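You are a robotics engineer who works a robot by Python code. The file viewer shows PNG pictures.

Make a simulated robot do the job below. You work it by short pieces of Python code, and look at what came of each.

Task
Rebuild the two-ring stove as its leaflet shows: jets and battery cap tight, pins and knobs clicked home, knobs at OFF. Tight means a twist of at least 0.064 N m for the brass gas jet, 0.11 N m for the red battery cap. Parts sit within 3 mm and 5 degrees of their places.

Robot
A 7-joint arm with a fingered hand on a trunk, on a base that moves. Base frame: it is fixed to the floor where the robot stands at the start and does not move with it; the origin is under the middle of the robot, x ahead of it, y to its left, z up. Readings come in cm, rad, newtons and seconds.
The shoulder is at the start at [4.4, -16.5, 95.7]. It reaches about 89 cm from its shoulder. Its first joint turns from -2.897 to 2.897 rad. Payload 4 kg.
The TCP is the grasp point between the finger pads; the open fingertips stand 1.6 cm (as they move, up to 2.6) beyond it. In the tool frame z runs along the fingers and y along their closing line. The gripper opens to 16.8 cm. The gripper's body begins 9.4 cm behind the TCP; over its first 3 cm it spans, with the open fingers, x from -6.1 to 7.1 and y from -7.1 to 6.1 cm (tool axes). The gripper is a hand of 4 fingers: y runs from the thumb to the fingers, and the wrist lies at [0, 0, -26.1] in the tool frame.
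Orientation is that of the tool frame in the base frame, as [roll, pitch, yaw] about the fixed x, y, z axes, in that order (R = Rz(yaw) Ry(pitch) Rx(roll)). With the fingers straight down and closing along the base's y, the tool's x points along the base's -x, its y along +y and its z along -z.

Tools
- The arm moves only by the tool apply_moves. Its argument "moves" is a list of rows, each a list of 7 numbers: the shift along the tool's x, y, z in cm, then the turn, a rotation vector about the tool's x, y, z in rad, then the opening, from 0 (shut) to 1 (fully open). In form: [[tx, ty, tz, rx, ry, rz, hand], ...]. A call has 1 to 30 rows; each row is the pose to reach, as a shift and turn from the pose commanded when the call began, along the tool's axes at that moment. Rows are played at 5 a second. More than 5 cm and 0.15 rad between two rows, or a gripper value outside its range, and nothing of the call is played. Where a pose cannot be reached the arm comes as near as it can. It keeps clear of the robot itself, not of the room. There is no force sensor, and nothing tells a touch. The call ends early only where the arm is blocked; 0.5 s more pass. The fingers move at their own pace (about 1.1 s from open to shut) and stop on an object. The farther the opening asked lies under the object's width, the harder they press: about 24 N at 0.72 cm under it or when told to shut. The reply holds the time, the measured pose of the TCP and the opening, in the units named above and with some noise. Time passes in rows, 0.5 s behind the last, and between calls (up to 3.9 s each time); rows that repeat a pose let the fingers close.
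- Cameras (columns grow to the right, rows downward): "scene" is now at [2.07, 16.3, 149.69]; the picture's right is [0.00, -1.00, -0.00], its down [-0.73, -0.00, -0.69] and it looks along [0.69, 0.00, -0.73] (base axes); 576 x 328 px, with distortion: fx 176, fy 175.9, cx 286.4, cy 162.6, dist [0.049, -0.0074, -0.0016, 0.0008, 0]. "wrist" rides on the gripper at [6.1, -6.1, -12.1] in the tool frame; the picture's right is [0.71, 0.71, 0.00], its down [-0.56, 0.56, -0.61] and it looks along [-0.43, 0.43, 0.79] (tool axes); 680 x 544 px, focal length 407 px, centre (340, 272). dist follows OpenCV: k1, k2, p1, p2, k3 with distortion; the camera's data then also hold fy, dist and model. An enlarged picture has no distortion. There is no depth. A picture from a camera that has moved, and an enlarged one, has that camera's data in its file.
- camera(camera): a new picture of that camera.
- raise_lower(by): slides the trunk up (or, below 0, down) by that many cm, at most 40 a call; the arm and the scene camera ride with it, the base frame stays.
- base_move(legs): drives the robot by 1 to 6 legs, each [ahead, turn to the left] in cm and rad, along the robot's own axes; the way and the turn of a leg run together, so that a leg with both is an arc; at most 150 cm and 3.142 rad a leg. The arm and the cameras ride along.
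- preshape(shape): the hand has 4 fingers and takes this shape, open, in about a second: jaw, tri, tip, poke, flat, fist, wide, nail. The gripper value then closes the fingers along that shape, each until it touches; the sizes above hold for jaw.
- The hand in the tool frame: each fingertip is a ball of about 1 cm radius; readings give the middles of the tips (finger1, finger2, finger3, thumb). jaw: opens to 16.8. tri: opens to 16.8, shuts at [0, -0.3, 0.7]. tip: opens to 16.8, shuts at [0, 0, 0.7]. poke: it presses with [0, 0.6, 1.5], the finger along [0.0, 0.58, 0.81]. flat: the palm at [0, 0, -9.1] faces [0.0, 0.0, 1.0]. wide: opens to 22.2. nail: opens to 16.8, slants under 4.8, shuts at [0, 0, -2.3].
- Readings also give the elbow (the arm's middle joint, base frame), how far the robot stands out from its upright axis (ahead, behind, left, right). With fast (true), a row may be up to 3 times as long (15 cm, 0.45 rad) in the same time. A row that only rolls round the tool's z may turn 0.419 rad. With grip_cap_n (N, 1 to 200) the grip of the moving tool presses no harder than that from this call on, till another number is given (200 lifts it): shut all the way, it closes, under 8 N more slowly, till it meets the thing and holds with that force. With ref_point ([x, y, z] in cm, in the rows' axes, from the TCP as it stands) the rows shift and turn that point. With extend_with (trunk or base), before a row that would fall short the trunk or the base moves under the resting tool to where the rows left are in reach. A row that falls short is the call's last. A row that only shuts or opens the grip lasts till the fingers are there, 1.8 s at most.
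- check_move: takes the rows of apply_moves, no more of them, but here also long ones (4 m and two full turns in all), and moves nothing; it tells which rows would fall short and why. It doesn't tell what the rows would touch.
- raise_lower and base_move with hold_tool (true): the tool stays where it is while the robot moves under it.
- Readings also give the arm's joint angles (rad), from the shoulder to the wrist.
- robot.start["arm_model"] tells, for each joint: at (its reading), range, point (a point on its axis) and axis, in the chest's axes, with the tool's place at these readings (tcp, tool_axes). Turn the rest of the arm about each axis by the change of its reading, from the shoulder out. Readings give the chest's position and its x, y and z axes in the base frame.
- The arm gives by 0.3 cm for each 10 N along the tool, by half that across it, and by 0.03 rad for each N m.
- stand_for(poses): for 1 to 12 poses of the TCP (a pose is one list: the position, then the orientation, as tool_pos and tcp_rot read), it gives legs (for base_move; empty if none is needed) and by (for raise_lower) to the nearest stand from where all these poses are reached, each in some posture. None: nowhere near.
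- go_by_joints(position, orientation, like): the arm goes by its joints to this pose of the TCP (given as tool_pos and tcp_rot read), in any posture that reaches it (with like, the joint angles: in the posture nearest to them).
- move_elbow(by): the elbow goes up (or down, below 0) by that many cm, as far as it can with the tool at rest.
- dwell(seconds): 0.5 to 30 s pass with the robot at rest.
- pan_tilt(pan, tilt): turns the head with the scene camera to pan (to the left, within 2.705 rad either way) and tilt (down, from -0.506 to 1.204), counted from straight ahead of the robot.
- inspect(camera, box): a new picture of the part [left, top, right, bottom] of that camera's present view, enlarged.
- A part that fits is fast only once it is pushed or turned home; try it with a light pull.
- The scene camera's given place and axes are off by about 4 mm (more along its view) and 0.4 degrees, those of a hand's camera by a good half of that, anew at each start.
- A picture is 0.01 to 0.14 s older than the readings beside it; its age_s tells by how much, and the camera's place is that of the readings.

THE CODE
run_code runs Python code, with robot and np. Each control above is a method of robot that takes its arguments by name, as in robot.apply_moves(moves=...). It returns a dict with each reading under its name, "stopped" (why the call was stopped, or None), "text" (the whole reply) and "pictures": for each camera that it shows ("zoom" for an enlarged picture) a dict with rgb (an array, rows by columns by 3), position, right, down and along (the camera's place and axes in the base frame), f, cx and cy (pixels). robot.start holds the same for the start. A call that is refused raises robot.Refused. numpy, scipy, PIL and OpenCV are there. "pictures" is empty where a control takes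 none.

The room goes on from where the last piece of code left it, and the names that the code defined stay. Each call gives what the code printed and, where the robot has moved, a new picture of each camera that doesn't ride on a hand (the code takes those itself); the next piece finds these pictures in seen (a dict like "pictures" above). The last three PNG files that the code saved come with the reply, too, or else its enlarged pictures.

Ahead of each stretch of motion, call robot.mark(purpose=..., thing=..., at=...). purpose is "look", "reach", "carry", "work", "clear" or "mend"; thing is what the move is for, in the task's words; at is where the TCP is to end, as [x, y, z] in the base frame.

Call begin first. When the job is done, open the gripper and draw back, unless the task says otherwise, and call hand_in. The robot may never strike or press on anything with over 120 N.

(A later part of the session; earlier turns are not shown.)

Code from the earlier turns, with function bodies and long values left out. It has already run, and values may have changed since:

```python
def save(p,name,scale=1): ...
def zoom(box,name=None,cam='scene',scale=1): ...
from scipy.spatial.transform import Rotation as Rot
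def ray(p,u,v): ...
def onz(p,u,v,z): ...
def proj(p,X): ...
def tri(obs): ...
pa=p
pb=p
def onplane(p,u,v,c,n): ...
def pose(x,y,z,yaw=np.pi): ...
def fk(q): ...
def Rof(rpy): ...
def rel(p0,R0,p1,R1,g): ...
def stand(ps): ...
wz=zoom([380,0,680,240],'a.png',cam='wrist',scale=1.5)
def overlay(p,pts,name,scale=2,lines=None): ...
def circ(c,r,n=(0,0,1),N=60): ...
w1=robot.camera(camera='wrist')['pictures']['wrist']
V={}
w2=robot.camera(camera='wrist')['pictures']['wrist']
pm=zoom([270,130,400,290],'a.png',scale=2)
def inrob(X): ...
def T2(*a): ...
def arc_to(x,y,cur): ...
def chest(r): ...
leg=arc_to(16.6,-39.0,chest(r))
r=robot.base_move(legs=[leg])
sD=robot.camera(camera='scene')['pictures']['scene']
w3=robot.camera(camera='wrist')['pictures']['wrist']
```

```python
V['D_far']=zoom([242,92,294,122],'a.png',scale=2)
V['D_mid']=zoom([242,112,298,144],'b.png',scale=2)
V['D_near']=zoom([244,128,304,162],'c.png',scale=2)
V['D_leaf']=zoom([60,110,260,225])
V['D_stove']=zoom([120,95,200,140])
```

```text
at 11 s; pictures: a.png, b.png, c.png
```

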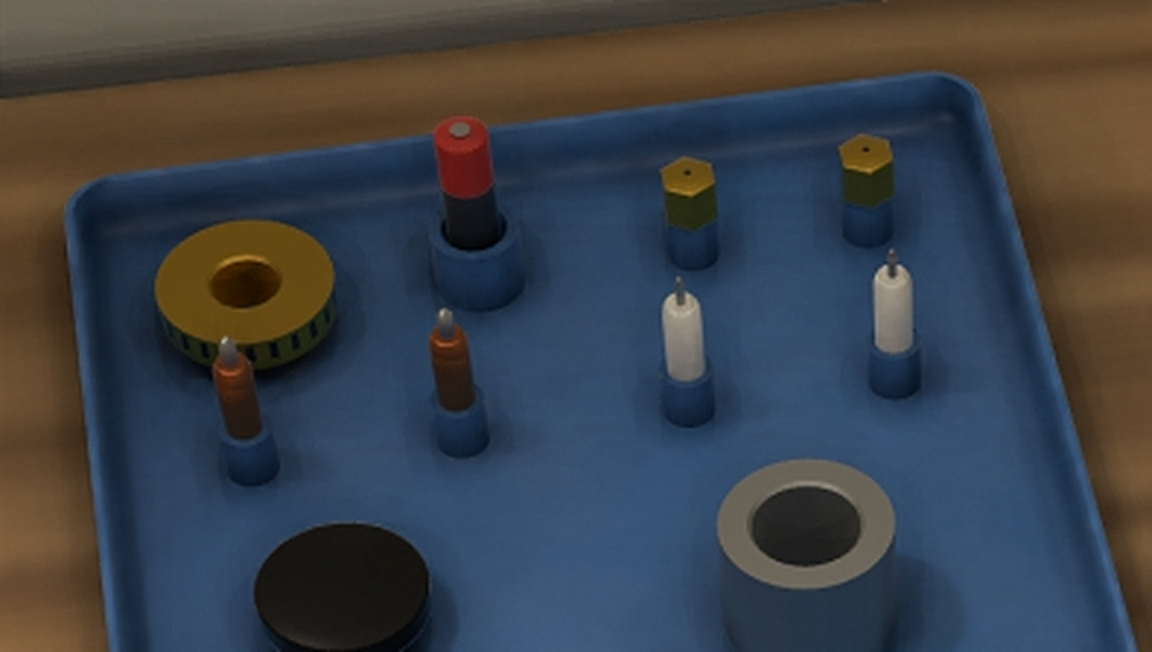

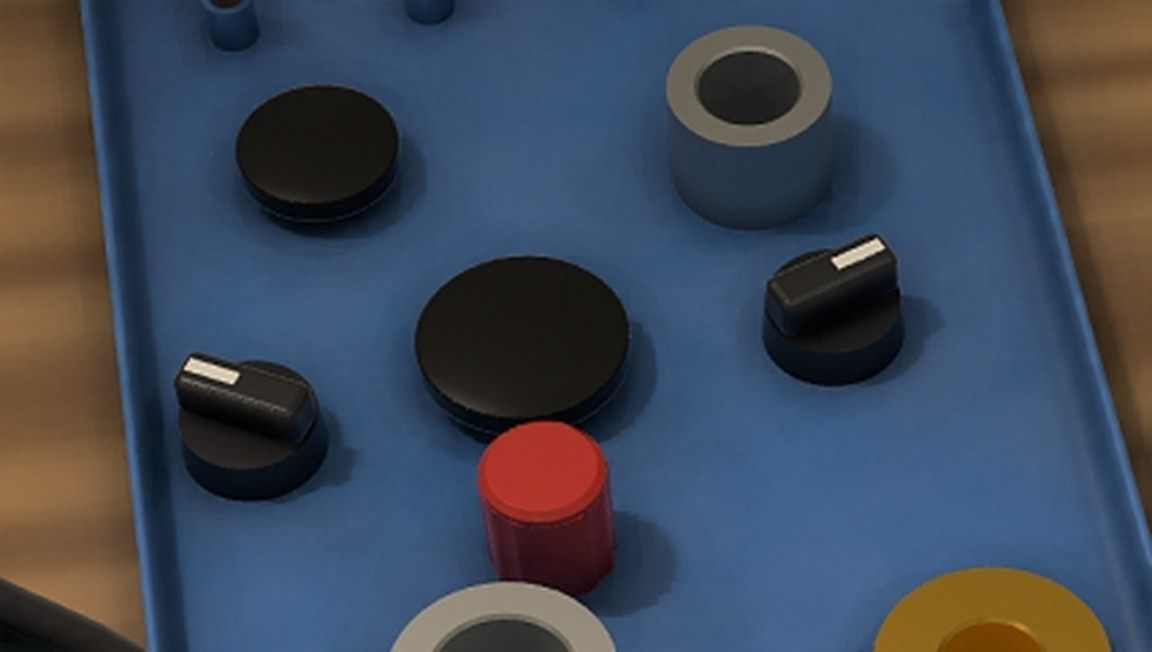

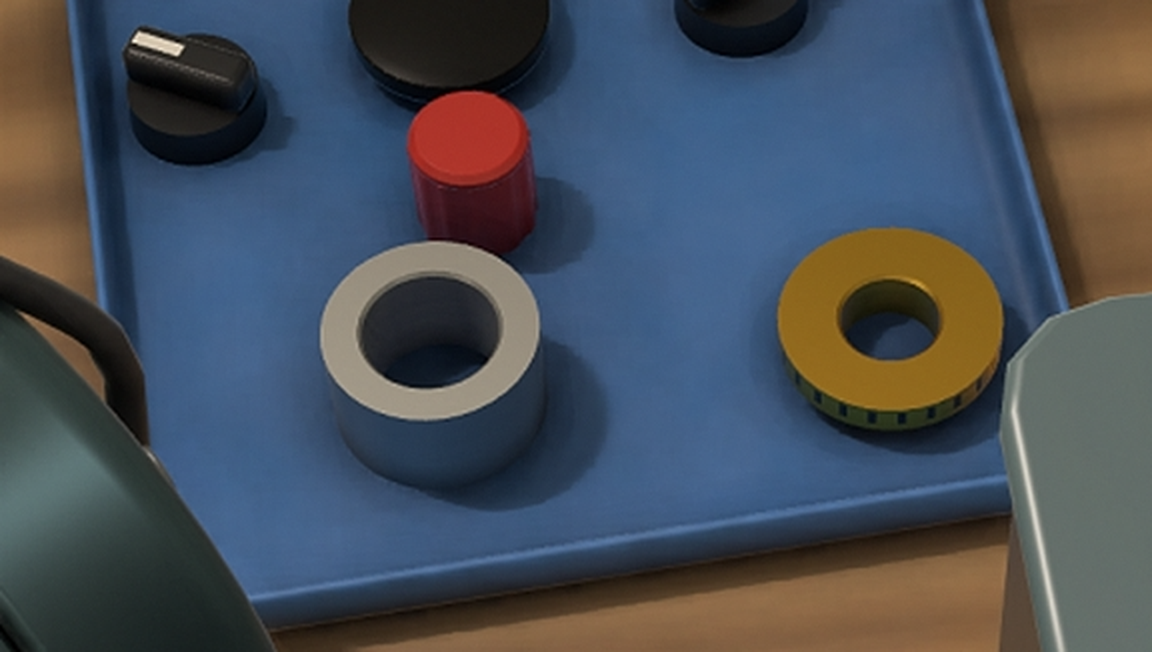

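```python
P={}
def TT(n,*a):
    X,e=T2(*a);P[n]=X;print(n,X,np.round(e,2))
TT('jet1',('A_far',633,158),('C_far',716,177),('D_far',688,173))
TT('jet2',('A_far',769,152),('C_far',888,171),('D_far',866,150))
TT('bat',('A_far',495,109),('C_far',537,116),('D_far',460,130))
TT('r1',('A_far',364,244),('C_far',338,298),('D_far',227,339))
TT('r2',('A_far',530,237),('C_far',545,288),('D_far',445,311))
TT('w1',('A_far',712,227),('C_far',773,277),('D_far',679,277))
TT('w2',('A_far',877,220),('C_far',979,266),('D_far',892,251))
TT('ringS',('A_far',285,213),('C_far',274,247),('D_far',245,281))
TT('bodyS',('B_tray',596,237),('C_far',924,523),('D_far',806,524))
TT('capS',('B_tray',380,244),('C_far',427,537),('D_far',342,586))
TT('capL',('C_tray',505,335),('D_mid',523,338))
TT('red',('C_tray',546,391),('D_mid',543,468))
TT('bodyL',('B_tray',607,487),('C_tray',549,474),('D_near',430,330))
TT('ringL',('B_tray',815,501),('C_tray',742,488),('D_near',890,318))
TT('knobR',('B_tray',675,314),('C_tray',655,312),('D_mid',858,253))
print(tri([(V['C_stove'],600/2,388/2),(V['B_stove'],688/2,420/2),(w3,250/1.5,134/1.5)]))
print(tri([(V['C_stove'],324/2,440/2),(V['B_stove'],388/2,474/2),(w3,176/1.5,269/1.5)]))
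save(V['D_leaf'],'a.png',2);save(V['D_stove'],'b.png',2)
```

```text
jet1 [ 90.   -47.99  83.53] [0.34 0.11 0.31]
jet2 [ 90.37 -52.77  83.5 ] [0.33 0.11 0.33]
bat [ 89.55 -42.21  85.87] [0.32 0.07 0.31]
r1 [ 83.39 -36.01  85.14] [0.34 0.09 0.33]
r2 [ 83.81 -41.48  85.11] [0.35 0.09 0.32]
w1 [ 84.19 -47.44  85.22] [0.36 0.1  0.35]
w2 [ 84.57 -52.9   85.22] [0.37 0.1  0.32]
ringS [ 88.46 -36.11  82.42] [0.35 0.08 0.34]
bodyS [ 76.44 -49.9   84.11] [0.42 0.1  0.36]
capS [ 77.65 -38.24  82.25] [0.37 0.14 0.24]
capL [ 70.13 -43.33  82.43] [0.19 0.19]
red [ 64.24 -43.66  84.25] [0.26 0.26]
bodyL [ 57.94 -42.31  84.12] [0.39 0.04 0.39]
ringL [ 58.25 -54.18  82.47] [0.35 0.08 0.33]
knobR [ 70.83 -52.19  83.47] [0.41 0.04 0.39]
(array([64.22, -0.72, 91.56]), [0.1379379493378437, 0.3585586907256131, 0.3127792801947112])
(array([63.23, 10.91, 89.47]), [0.09949701964775594, 0.3356810665569408, 0.31184892881268156])
at 11 s; pictures: a.png, b.png
```

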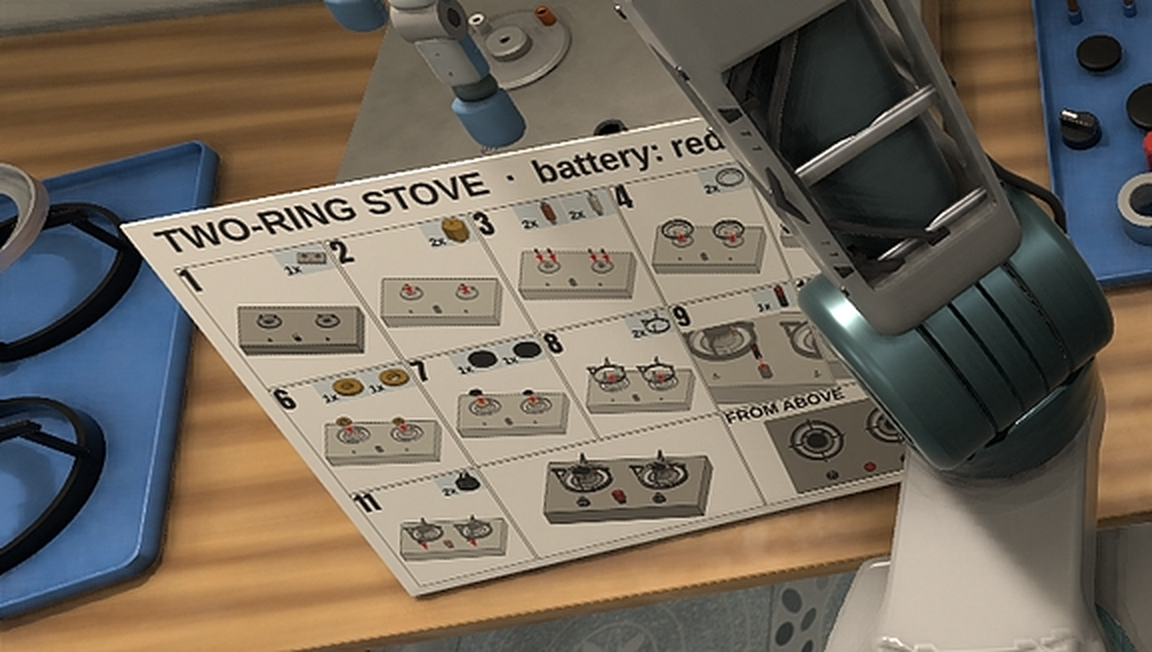

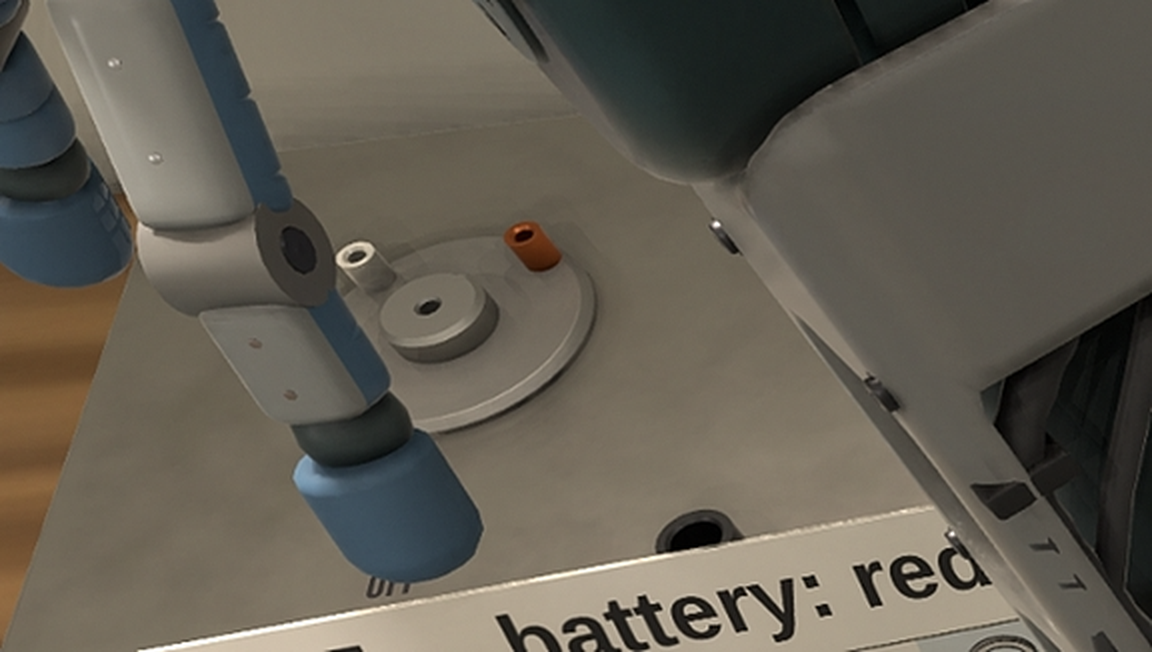

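```python
robot.mark(purpose='reach',thing='brass gas jet',at=[54.6,-67.7,114.1])
r=robot.base_move(legs=[[0,-1.28]]);print(r['text'])
r=robot.pan_tilt(pan=-1.05,tilt=0.85)
w4=robot.camera(camera='wrist')['pictures']['wrist'];save(w4,'a.png',1.5)
sE=robot.camera(camera='scene')['pictures']['scene'];save(sE,'b.png',2)
```

```text
t: 14.9
tool_pos: [54.62, -68.25, 114.09]
tcp_rot: [-3.141, 0.0, -2.843]
grip_width: 16.77
shape: jaw
fingertips: [[9.3, 0.01, 0.69], [-0.03, 9.31, 0.73], [-9.27, 0.06, 0.73], [-0.07, -9.27, 0.67]]
joint angles: [1.662, -0.737, 0.056, 1.515, -0.733, 1.571, -1.763]
elbow: [29.86, -56.78, 136.67]
trunk travel left (down, up): [-59.0, 0.0]
robot x, y, heading: [16.76, -39.36, 0.294]
stands out: [38.1, 25.5, 26.7, 49.4]
chest position: [16.59, -39.14, 110.74]
chest axes: [[0.9565, 0.2917, 0.0], [-0.2917, 0.9565, 0.0001], [0.0, -0.0001, 1.0]]
head pan, tilt: [-1.71, 1.049]
at 16 s; pictures: scene, a.png, b.png
```

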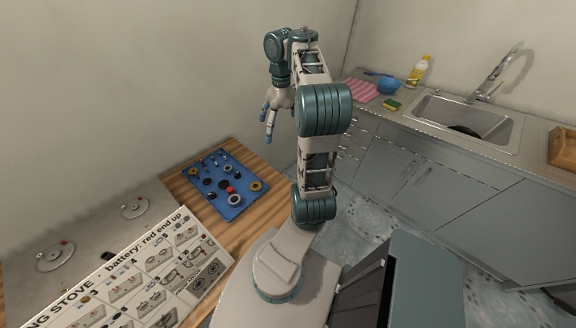

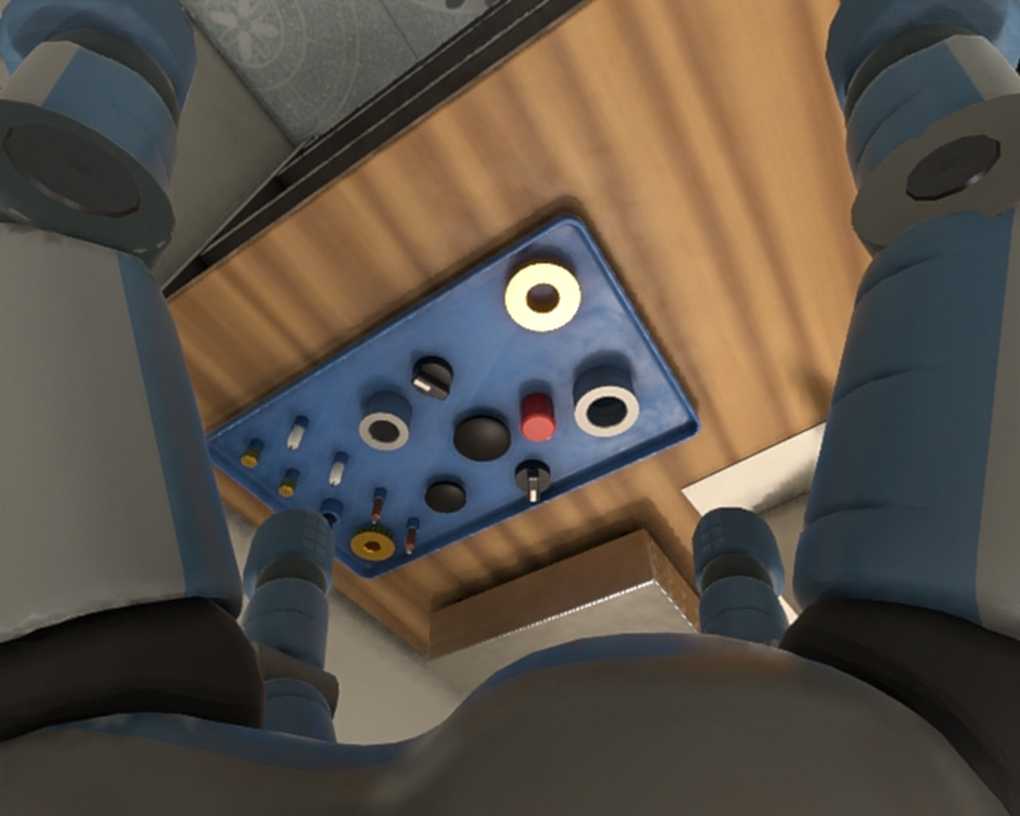

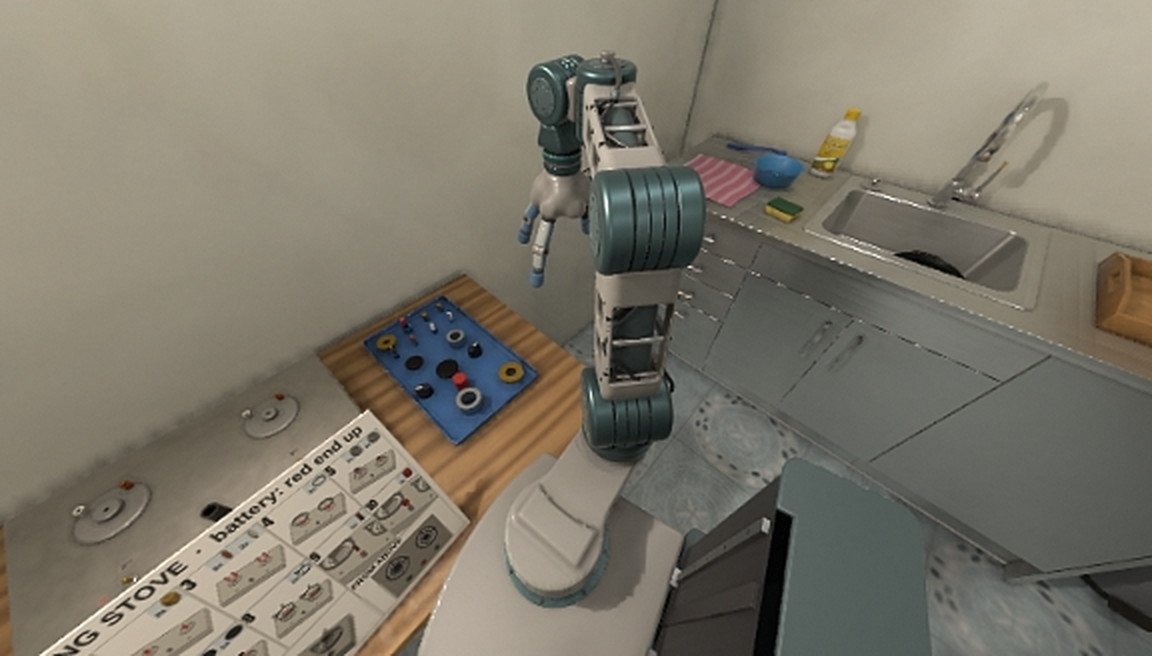

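```python
from scipy.interpolate import CubicSpline, PchipInterpolator
from scipy.spatial.transform import Slerp
S={'r':r,'g':1.0}
def Rd(yaw_deg,tilt=0,tb=0):
    R=Rof([np.pi,0,np.radians(yaw_deg)])
    if tilt:
        b=np.radians(tb);R=Rot.from_rotvec(np.radians(tilt)*np.array([np.sin(b),-np.cos(b),0])).as_matrix()@R
    return R
def cur():
    r=S['r'];return np.array(r['tool_pos'],float),Rof(r['tcp_rot'])
def yaw_of(R): return np.degrees(np.arctan2(R[1,0],R[0,0]))
def brief(r):
    q=np.array(r['joint angles']);C=np.array(r['chest position']);CA=np.array(r['chest axes']).T
    Pj=fk(q)[2]@CA.T+C
    print('t',r['t'],'tcp',r['tool_pos'],'rot',r['tcp_rot'],'yaw %.1f'%(np.degrees(r['tcp_rot'][2])%360),'w',r['grip_width'],'stopped',r['stopped'])
    print('  q',r['joint angles'],'chest',r['chest position'],'shoulder',Pj[1][:2],'elbow',r['elbow'])
    print('  tips',r['fingertips'])
def make_rows(wps,v=4.0,w=0.13,ease=True,start=None,wz=None):
    """wps: list of (pos, yaw_deg(continuous), grip[, tilt, tilt bearing]); first is the start"""
    A=np.array([list(p[0])+[p[1],p[2]]+(list(p[3:5]) if len(p)>3 else [0,0]) for p in wps],float)
    seg=np.maximum(np.linalg.norm(np.diff(A[:,:3],axis=0),axis=1)/v,np.hypot(np.radians(np.diff(A[:,3])),np.radians(np.diff(A[:,5])))/w)
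    seg=np.maximum(seg,0.05);s=np.r_[0,np.cumsum(seg)]
    f=PchipInterpolator(s,A,axis=0) if len(A)>2 else (lambda t:A[0]+np.outer(np.atleast_1d(t)/s[-1],A[1]-A[0]))
    n=max(1,int(np.ceil(s[-1]+(1.0 if ease and s[-1]>1.5 else 0))))
    while True:
        if ease and n>=4:
            d=np.ones(n);d[0]=.55;d[-1]=.45
            t=np.cumsum(d)/d.sum()*s[-1]
        else: t=np.arange(1,n+1)/n*s[-1]
        B=f(t);Z=np.vstack([A[0],B])
        Rs=[Rd(b[3],b[5],b[6]) for b in Z]
        okp=np.linalg.norm(np.diff(Z[:,:3],axis=0),axis=1).max()<min(4.9,v*1.25)
        okr=max(Rot.from_matrix(Rs[i].T@Rs[i+1]).magnitude() for i in range(n))<max(0.147,w*1.02)
        if okp and okr: break
        n+=1
    return [(b[:3],Rs[i+1],float(np.clip(b[4],0,1))) for i,b in enumerate(B)]
def to_rows(poses,p0,R0): return [[float(x) for x in rel(p0,R0,p,R,g)] for p,R,g in poses]
def near_yaw(y,ref): return ref+((y-ref+180)%360-180)
def plan(*wps,**k):
    p0,R0=S.get('cmd') or cur()
    y0=near_yaw(yaw_of(R0),S.get('yaw',wps[0][1]))
    t0=S.get('tilt',(0,0))
    poses=make_rows([(p0,y0,S['g'])+t0]+[tuple(w)+((0,t0[1]) if len(w)==3 else ()) for w in wps],**k)
    return poses,p0,R0
def check(*wps,**k):
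    poses,p0,R0=plan(*wps,**k)
    print(len(poses),robot.check_move(moves=to_rows(poses,p0,R0)[:30])['text'])
def play(poses,p0,R0,quiet=False,**kw):
    while poses:
        part,poses=poses[:30],poses[30:]
        r=robot.apply_moves(moves=to_rows(part,p0,R0),**kw);S['r']=r
        p0,R0=part[-1][0],part[-1][1];S['g']=part[-1][2];S['cmd']=(np.array(p0),R0)
        if r['stopped'] or 'short' in r['text']:
            print('!!',r['text']);S['cmd']=None;break
    if not quiet: brief(r)
    return r
def go(*wps,cap=None,hold=0,**k):
    poses,p0,R0=plan(*wps,**k)
    poses+= [poses[-1]]*hold
    r=play(poses,p0,R0,**({'grip_cap_n':cap} if cap else {}))
    S['yaw']=wps[-1][1];S['tilt']=tuple(wps[-1][3:5]) if len(wps[-1])>3 else (0,0)
    return r
G=lambda cm: cm/16.8
S['yaw']=197
check(([78,-54,102],208,G(5)),([90,-48,91],214,G(3)),([90,-48,83.7],214,G(3)))
print(tri([(sE,469/2,523/2),(pa,883/2,525/2)]))
```

```text
15 every row is in reach
fingertips at the last pose, as now bent (base frame): [[82.2, -53.3, 83.0], [84.7, -40.4, 83.0], [97.6, -42.9, 83.0], [95.1, -55.9, 83.0]]
(array([ 36.34, -28.01,  82.71]), [0.4712931439475383, 0.47129314394753735])
at 16 s; pictures: scene
```

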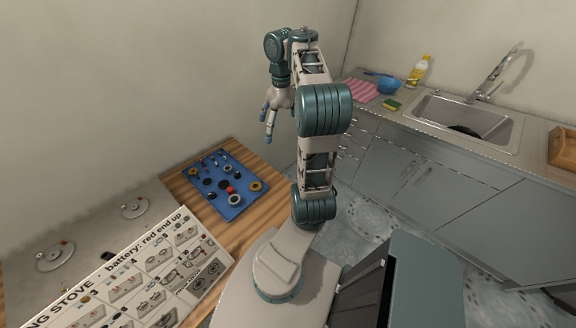

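```python
print(onz(sE,469/2,523/2,80.5))
robot.mark(purpose='reach',thing='brass gas jet',at=[90,-48,83.7])
r=go(([84,-51,96],210,G(4.5)))
W={}
def wshot(key,box=None,name=None,scale=1.5,n=3):
    ps_=[(robot.inspect(camera='wrist',box=list(box))['pictures']['zoom'] if box is not None else robot.camera(camera='wrist')['pictures']['wrist']) for i in range(n)]
    p=dict(ps_[-1]);p['rgb']=np.mean([q['rgb'] for q in ps_],0).round().astype(np.uint8)
    for k in ('position','right','down','along'): p[k]=np.mean([q[k] for q in ps_],0)
    p['sd']=np.std([q['position'] for q in ps_],0)
    W[key]=p
    if name: save(p,name,scale)
    return p
p=wshot('j1a',name='a.png');print(p['position'],p['sd'],p['along'])
overlay(p,[np.array([P[k] for k in P])],'b.png',1.5)
```

```text
[ 37.57 -27.81  80.5 ]
t 19.0 tcp [83.93, -51.19, 96.1] rot [3.139, -0.004, -2.624] yaw 209.7 w 4.88 stopped None
  q [1.276, -0.894, 1.122, 0.452, -0.679, 1.573, -1.496] chest [16.6, -39.14, 110.69] shoulder [ 31.59 -51.16] elbow [56.83, -53.4, 118.68]
  tips [[2.99, 0.01, 0.46], [-0.04, 3.11, 0.46], [-3.06, 0.0, 0.46], [0.03, -3.2, 0.62]]
[ 81.69 -59.43 108.22] [0. 0. 0.] [ 0.16  0.59 -0.79]
at 19 s; pictures: scene, a.png, b.png
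```

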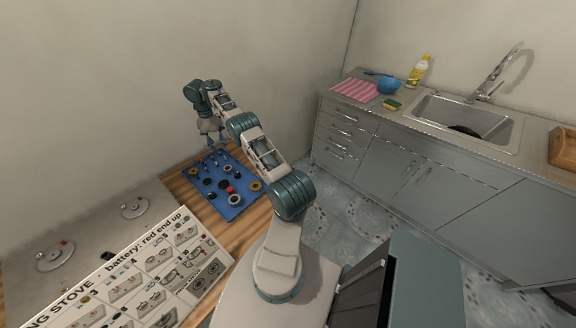

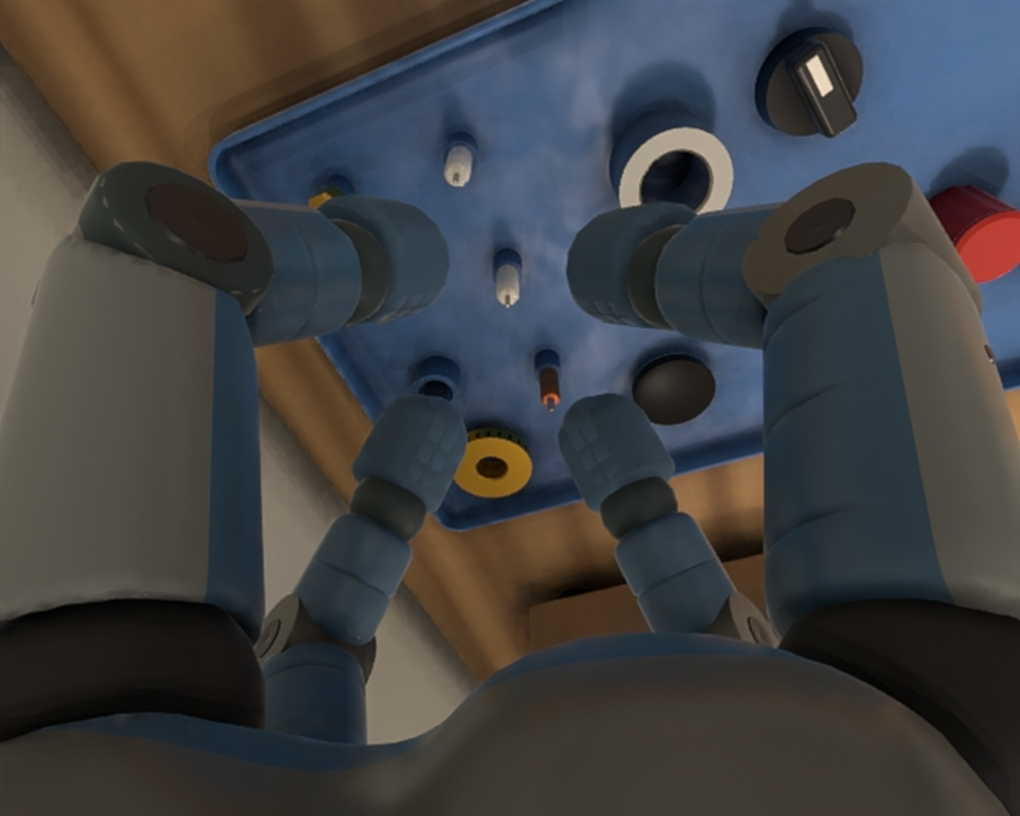

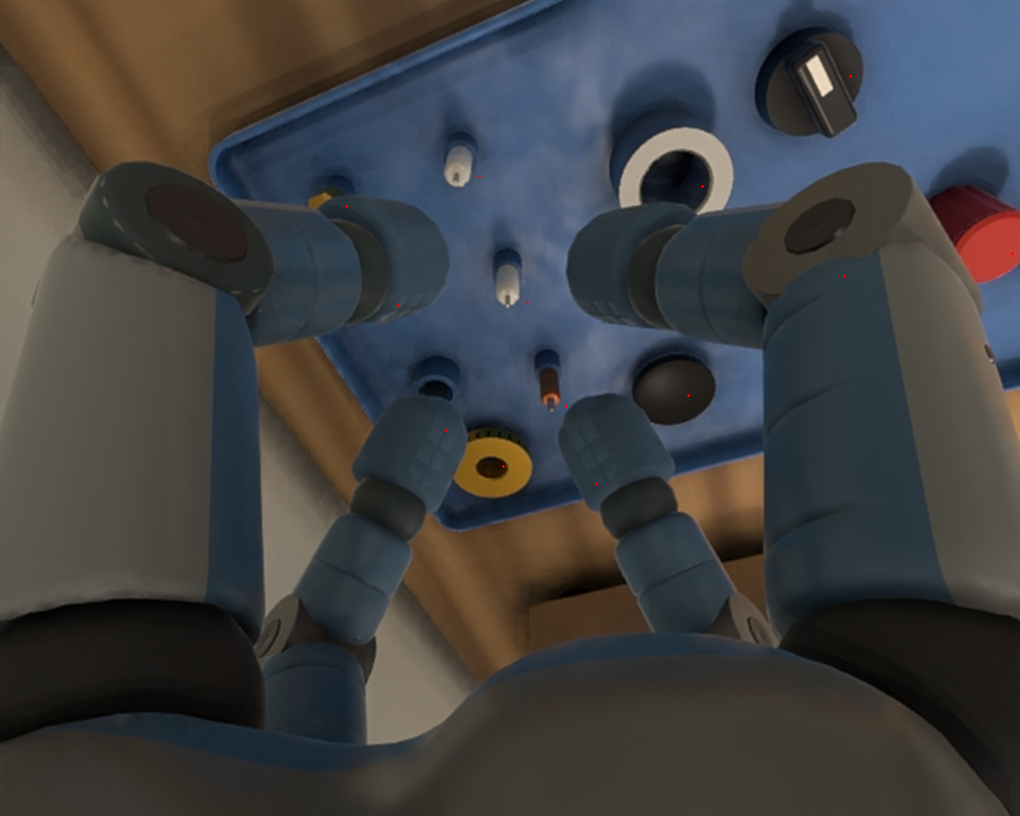

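```python
wshot('j1a_z1',[270,80,390,176],'c.png',1.0)
wshot('j1a_z2',[280,160,430,340]);wshot('j1a_z3',[390,60,520,164])
r=go(([90.7,-48.0,88.5],214,G(3.4)))
p=wshot('j1b',name='a.png')
p=wshot('j1b_z',[260,160,420,288],'b.png',1.5)
```

```text
t 20.3 tcp [90.45, -48.17, 88.71] rot [3.137, 0.002, -2.551] yaw 213.8 w 3.43 stopped None
  q [0.876, -0.478, 1.403, 0.175, -0.543, 1.562, -1.721] chest [16.59, -39.13, 110.69] shoulder [ 36.21 -46.46] elbow [62.55, -49.23, 111.59]
  tips [[1.86, 0.03, 0.31], [0.0, 1.85, 0.24], [-1.84, -0.07, 0.27], [-0.03, -2.28, 0.53]]
at 20 s; pictures: scene, c.png, a.png, b.png
```

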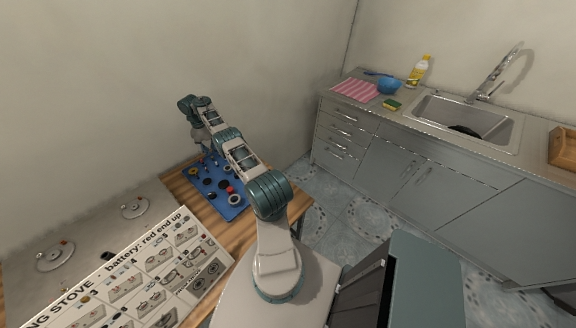

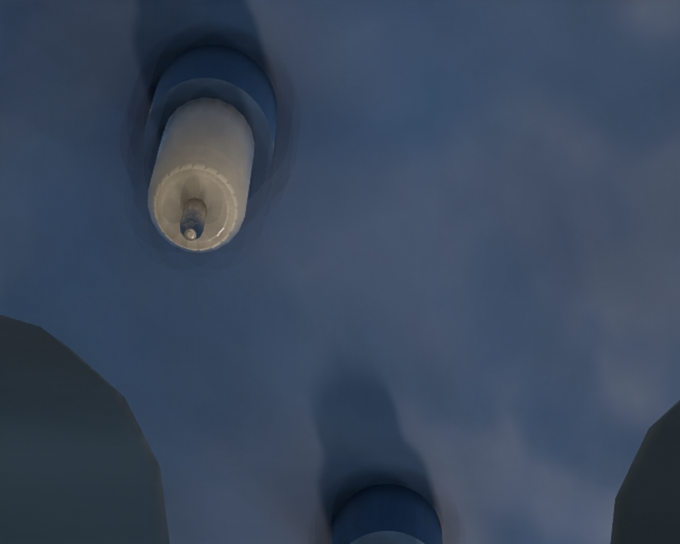

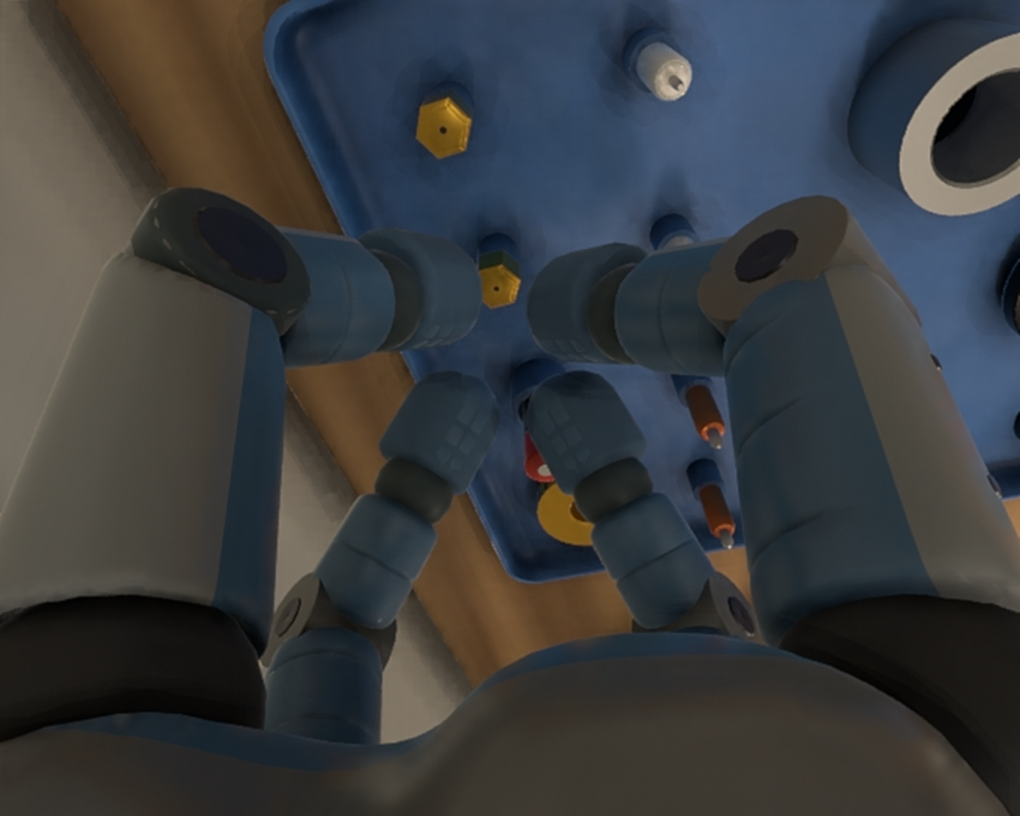

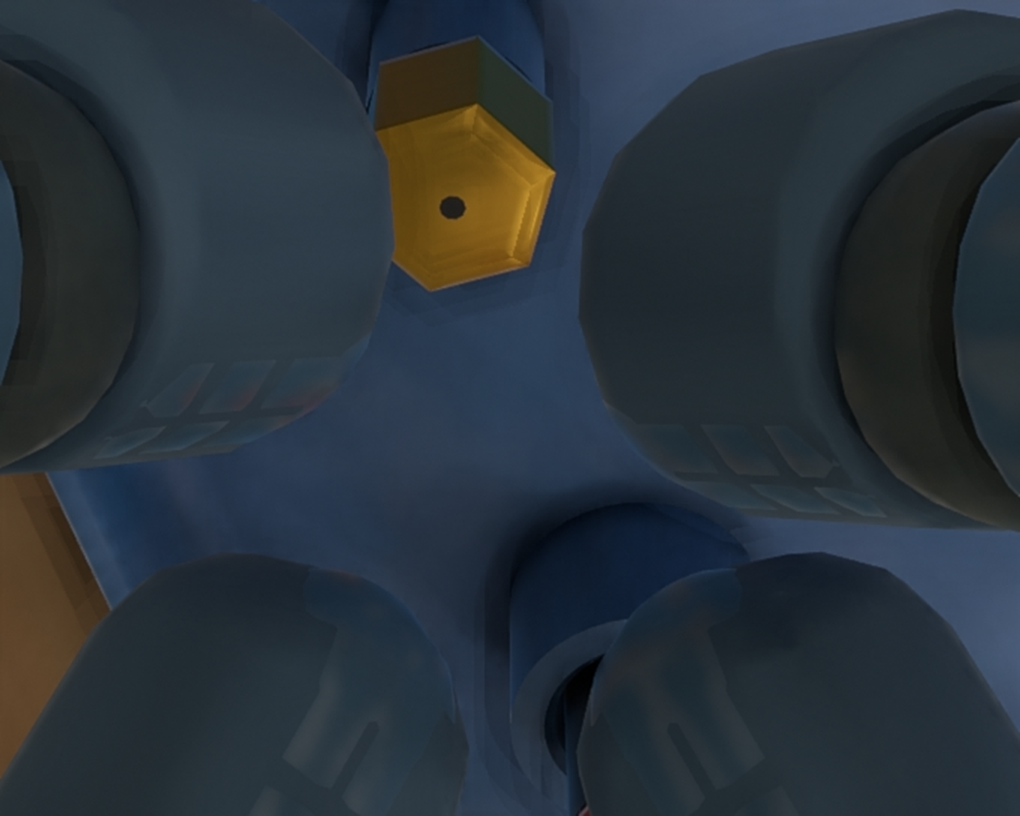

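```python
rr=robot.camera(camera='wrist');print(rr.keys(),rr['pictures']['wrist']['position'],W['j1b']['position'])
r=robot.dwell(seconds=0.5);S['r']=r;brief(r)
p=wshot('j1c',name='a.png',n=1);print(p['position'])
p=wshot('j1c_z',[260,160,420,288],'b.png',1.5,n=2)
```

```text
dict_keys(['stopped', 'text', 'taken', 'pictures']) [ 88.82 -56.48 100.73] [ 88.82 -56.48 100.73]
t 20.8 tcp [90.47, -48.19, 88.72] rot [3.139, 0.003, -2.551] yaw 213.8 w 3.4 stopped None
  q [0.878, -0.482, 1.408, 0.166, -0.545, 1.566, -1.719] chest [16.59, -39.13, 110.69] shoulder [ 36.19 -46.49] elbow [62.73, -49.12, 111.06]
  tips [[2.64, -0.02, 0.77], [-0.11, 2.58, 0.58], [-2.58, 0.02, 0.76], [0.06, -2.74, 0.7]]
[ 88.74 -56.55 100.78]
at 21 s; pictures: scene, a.png, b.png
```

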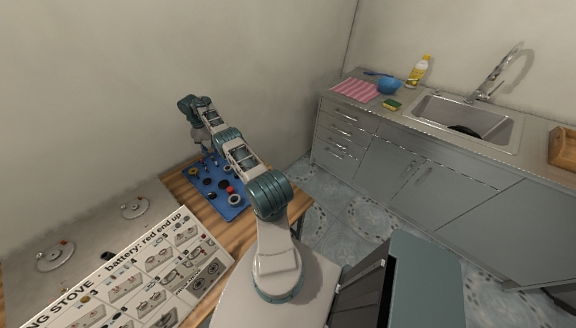

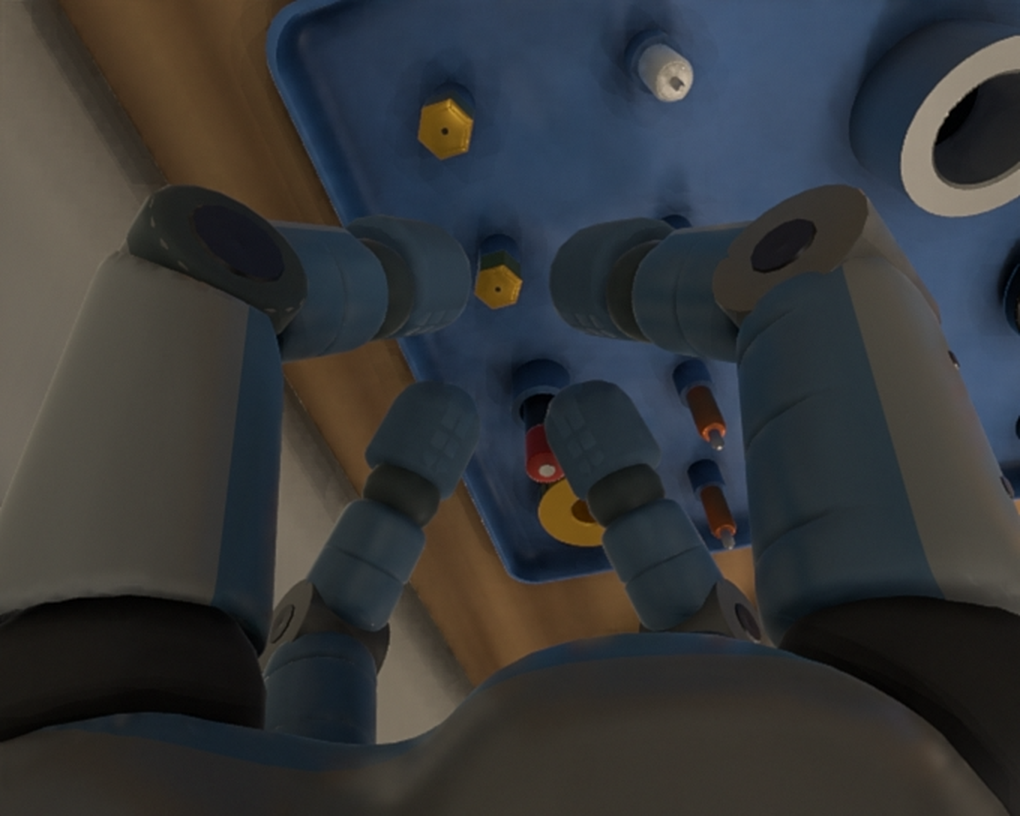

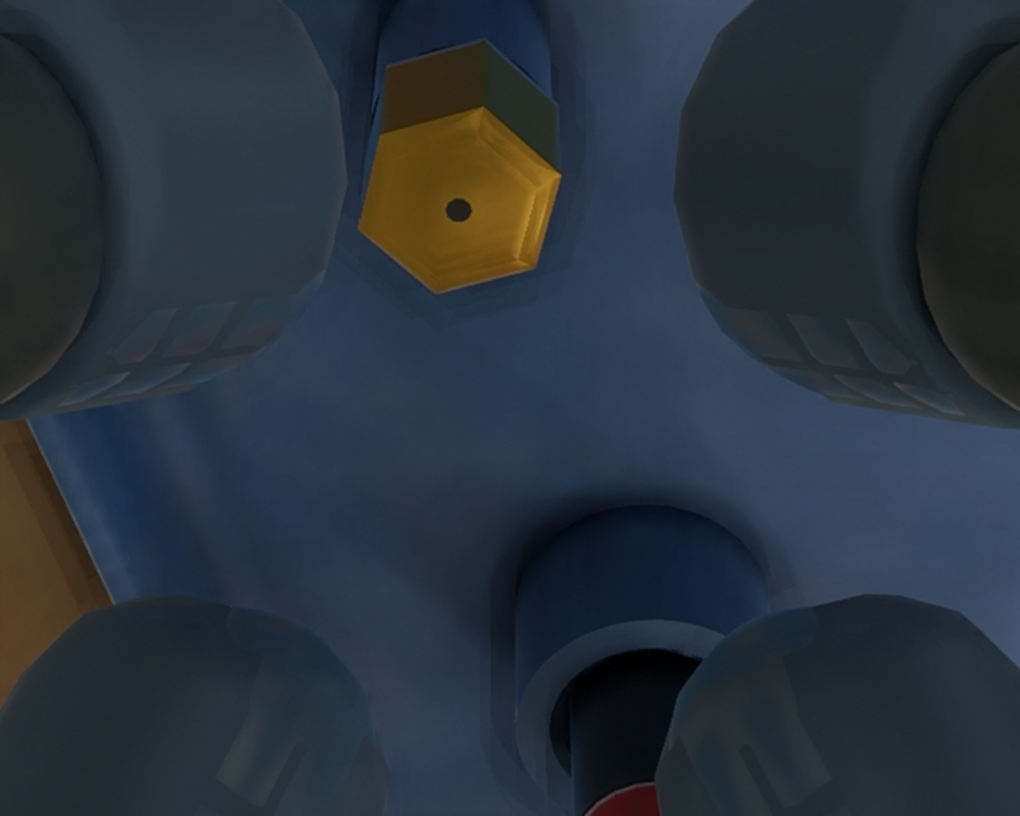

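```python
def tips_world(r):
    p0=np.array(r['tool_pos']);R0=Rof(r['tcp_rot']);return np.array(r['fingertips'])@R0.T+p0
def sph(p,c,rad):
    d=c-p['position'];L=np.linalg.norm(d);d=d/L
    return circ(c-d*rad*rad/L,rad*np.sqrt(1-(rad/L)**2),d,N=90)
pz=wshot('j1c_f',[200,130,480,354],n=2)
overlay(pz,[np.vstack([sph(pz,c,1.0) for c in tips_world(r)]),tips_world(r),np.array([r['tool_pos']])],'a.png',1.5)
print(W['j1c']['position']-r['tool_pos'], Rof(r['tcp_rot']).T@(W['j1c']['position']-r['tool_pos']))
Rr=Rof(r['tcp_rot']);print([Rr.T@W['j1c'][k] for k in ('right','down','along')])
wshot('j1c_z1',[260,30,480,206],'b.png',1.5);wshot('j1c_z2',[340,240,520,384],'c.png',1.5)
```

```text
[-1.73 -8.36 12.06] [  6.06  -5.95 -12.09]
[array([0.71, 0.71, 0.  ]), array([-0.56,  0.56, -0.61]), array([-0.43,  0.43,  0.79])]
at 21 s; pictures: a.png, b.png, c.png
```

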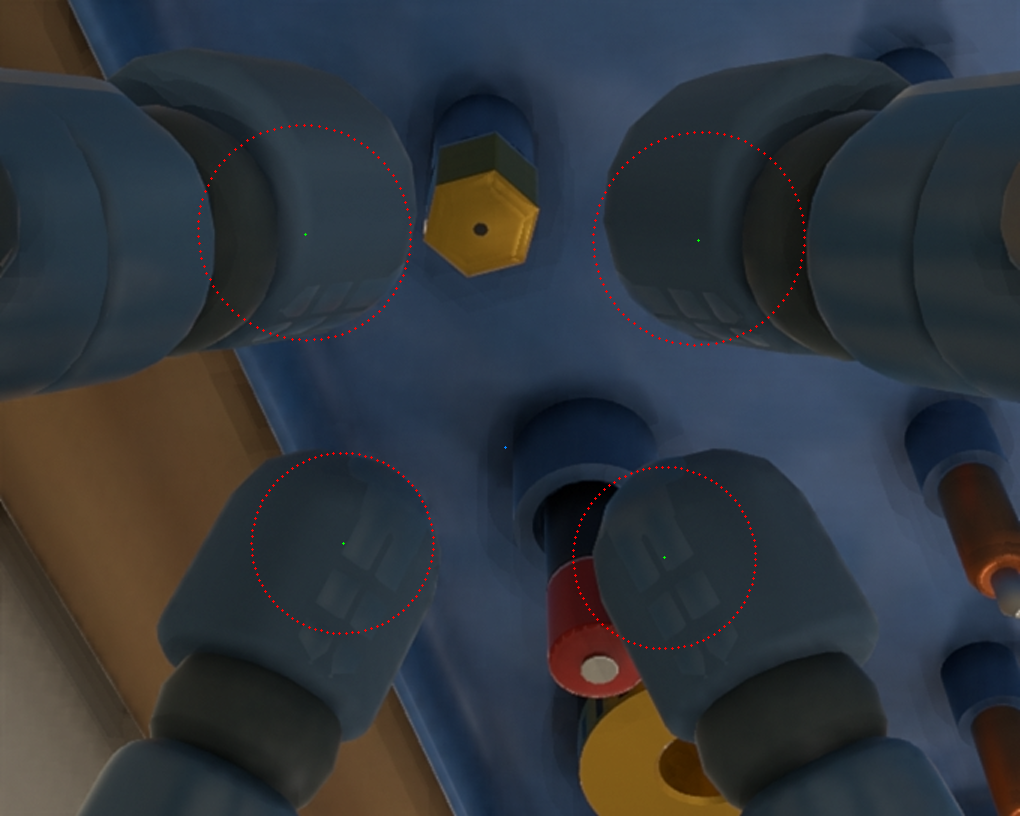

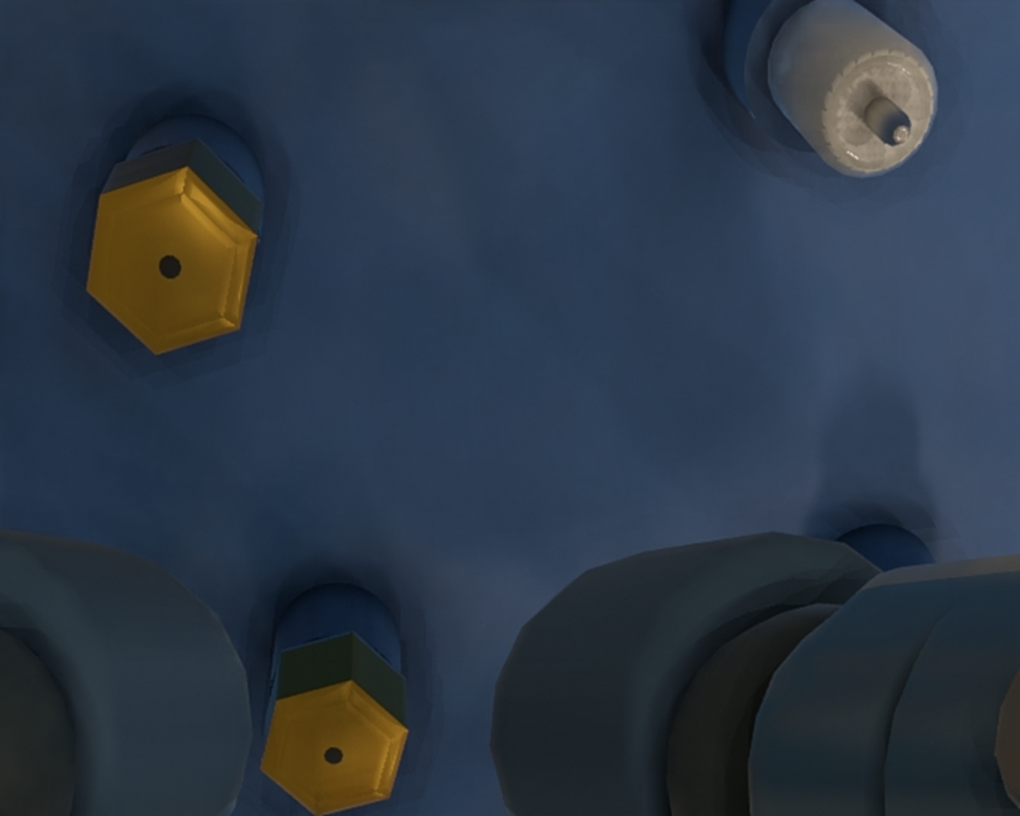

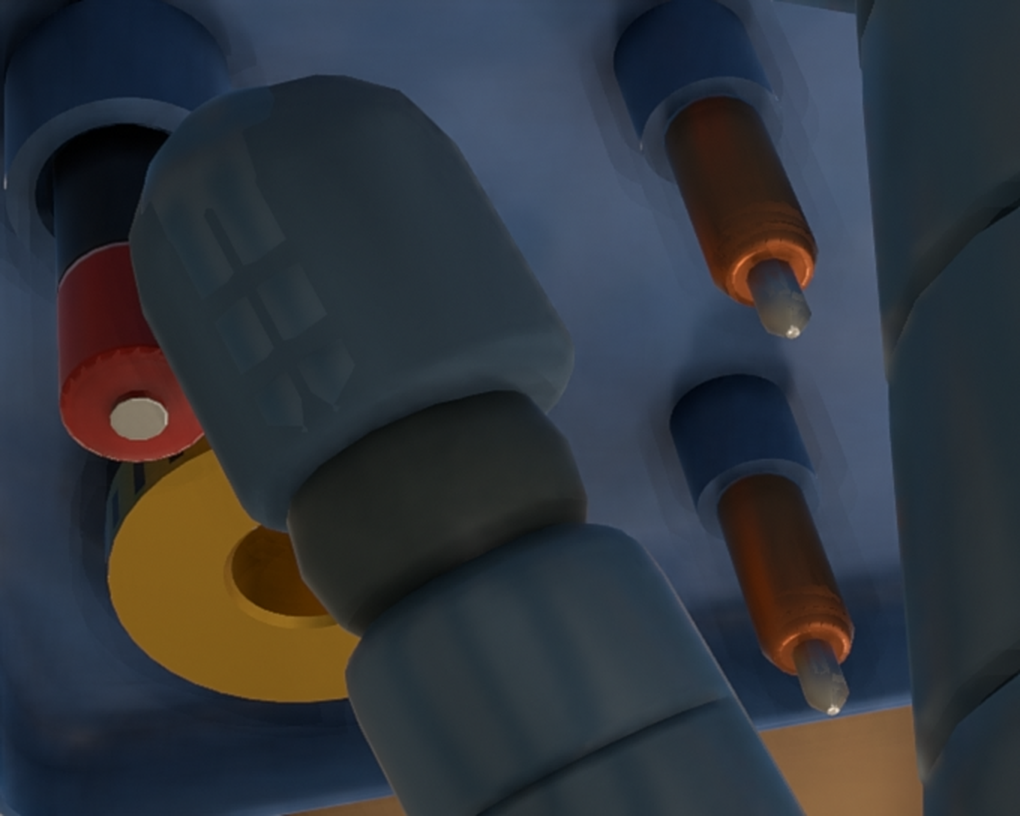

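```python
def darkblob(p,u,v,rad=14,bright=False):
    g=p['rgb'].astype(float).sum(2);u=int(round(u));v=int(round(v))
    sub=g[v-rad:v+rad+1,u-rad:u+rad+1]
    if bright: sub=-sub
    bg=np.median(np.r_[sub[0],sub[-1],sub[:,0],sub[:,-1]]);lo=np.percentile(sub,3)
    wt=np.clip((bg-sub)/(bg-lo),0,1);wt[wt<0.35]=0
    yy,xx=np.mgrid[-rad:rad+1,-rad:rad+1]
    return u+(wt*xx).sum()/wt.sum(),v+(wt*yy).sum()/wt.sum()
for k,uv in (('j1b_z',(453,208)),('j1c_z',(458,210)),('j1c_z1',(334,756)),('j1c_f',(481,229))):
    q=darkblob(W[k],uv[0]/1.5,uv[1]/1.5);print(k,q,onz(W[k],*q,83.5),W[k]['f'],W[k]['cx'],W[k]['cy'])
print('jet2',onz(W['j1c_z1'],*darkblob(W['j1c_z1'],170/1.5,267/1.5),83.5))
save(W['j1a_z2'],'a.png',1.5);print(W['j1a_z2']['rgb'].shape)
print('w2',tri([(W['j1a_z1'],190,235),(W['j1c_z1'],901/1.5,134/1.5)]))
print('w2 3',tri([(W['j1a_z1'],190,235),(W['j1c_z1'],901/1.5,134/1.5),(w4,294/1.5,447/1.5)]))
print('jet1',tri([(W['j1c_z'],458/1.5,210/1.5),(w4,286/1.5,489/1.5)]))
print('jet2',tri([(W['j1c_z1'],170/1.5,267/1.5),(w4,249/1.5,461/1.5)]))
```

```text
j1b_z (np.float64(301.11640449438204), np.float64(137.9729213483146)) [ 90.93 -47.9   83.5 ] 1730.0 340.0 476.0
j1c_z (np.float64(305.2332066438486), np.float64(139.66982340465742)) [ 90.86 -47.98  83.5 ] 1730.0 340.0 476.0
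j1c_z1 (np.float64(221.82348617109253), np.float64(503.20711200955617)) [ 90.86 -47.98  83.5 ] 1258.2 247.3 748.0
j1c_f (np.float64(319.85129877120403), np.float64(152.49393291604508)) [ 90.86 -47.99  83.5 ] 988.6 340.0 344.9
jet2 [ 91.28 -52.78  83.5 ]
(544, 680, 3)
w2 (array([ 85.47, -52.98,  85.32]), [0.027745516647284394, 0.02774551664728252])
w2 3 (array([ 85.37, -52.63,  84.23]), [0.2748387419863589, 0.18097757551707291, 0.2190442775715651])
jet1 (array([ 90.96, -47.56,  82.64]), [0.013470647414647563, 0.01347064741464134])
jet2 (array([ 91.31, -52.53,  82.93]), [0.12654243995586367, 0.12654243995587497])
at 21 s; pictures: a.png
```

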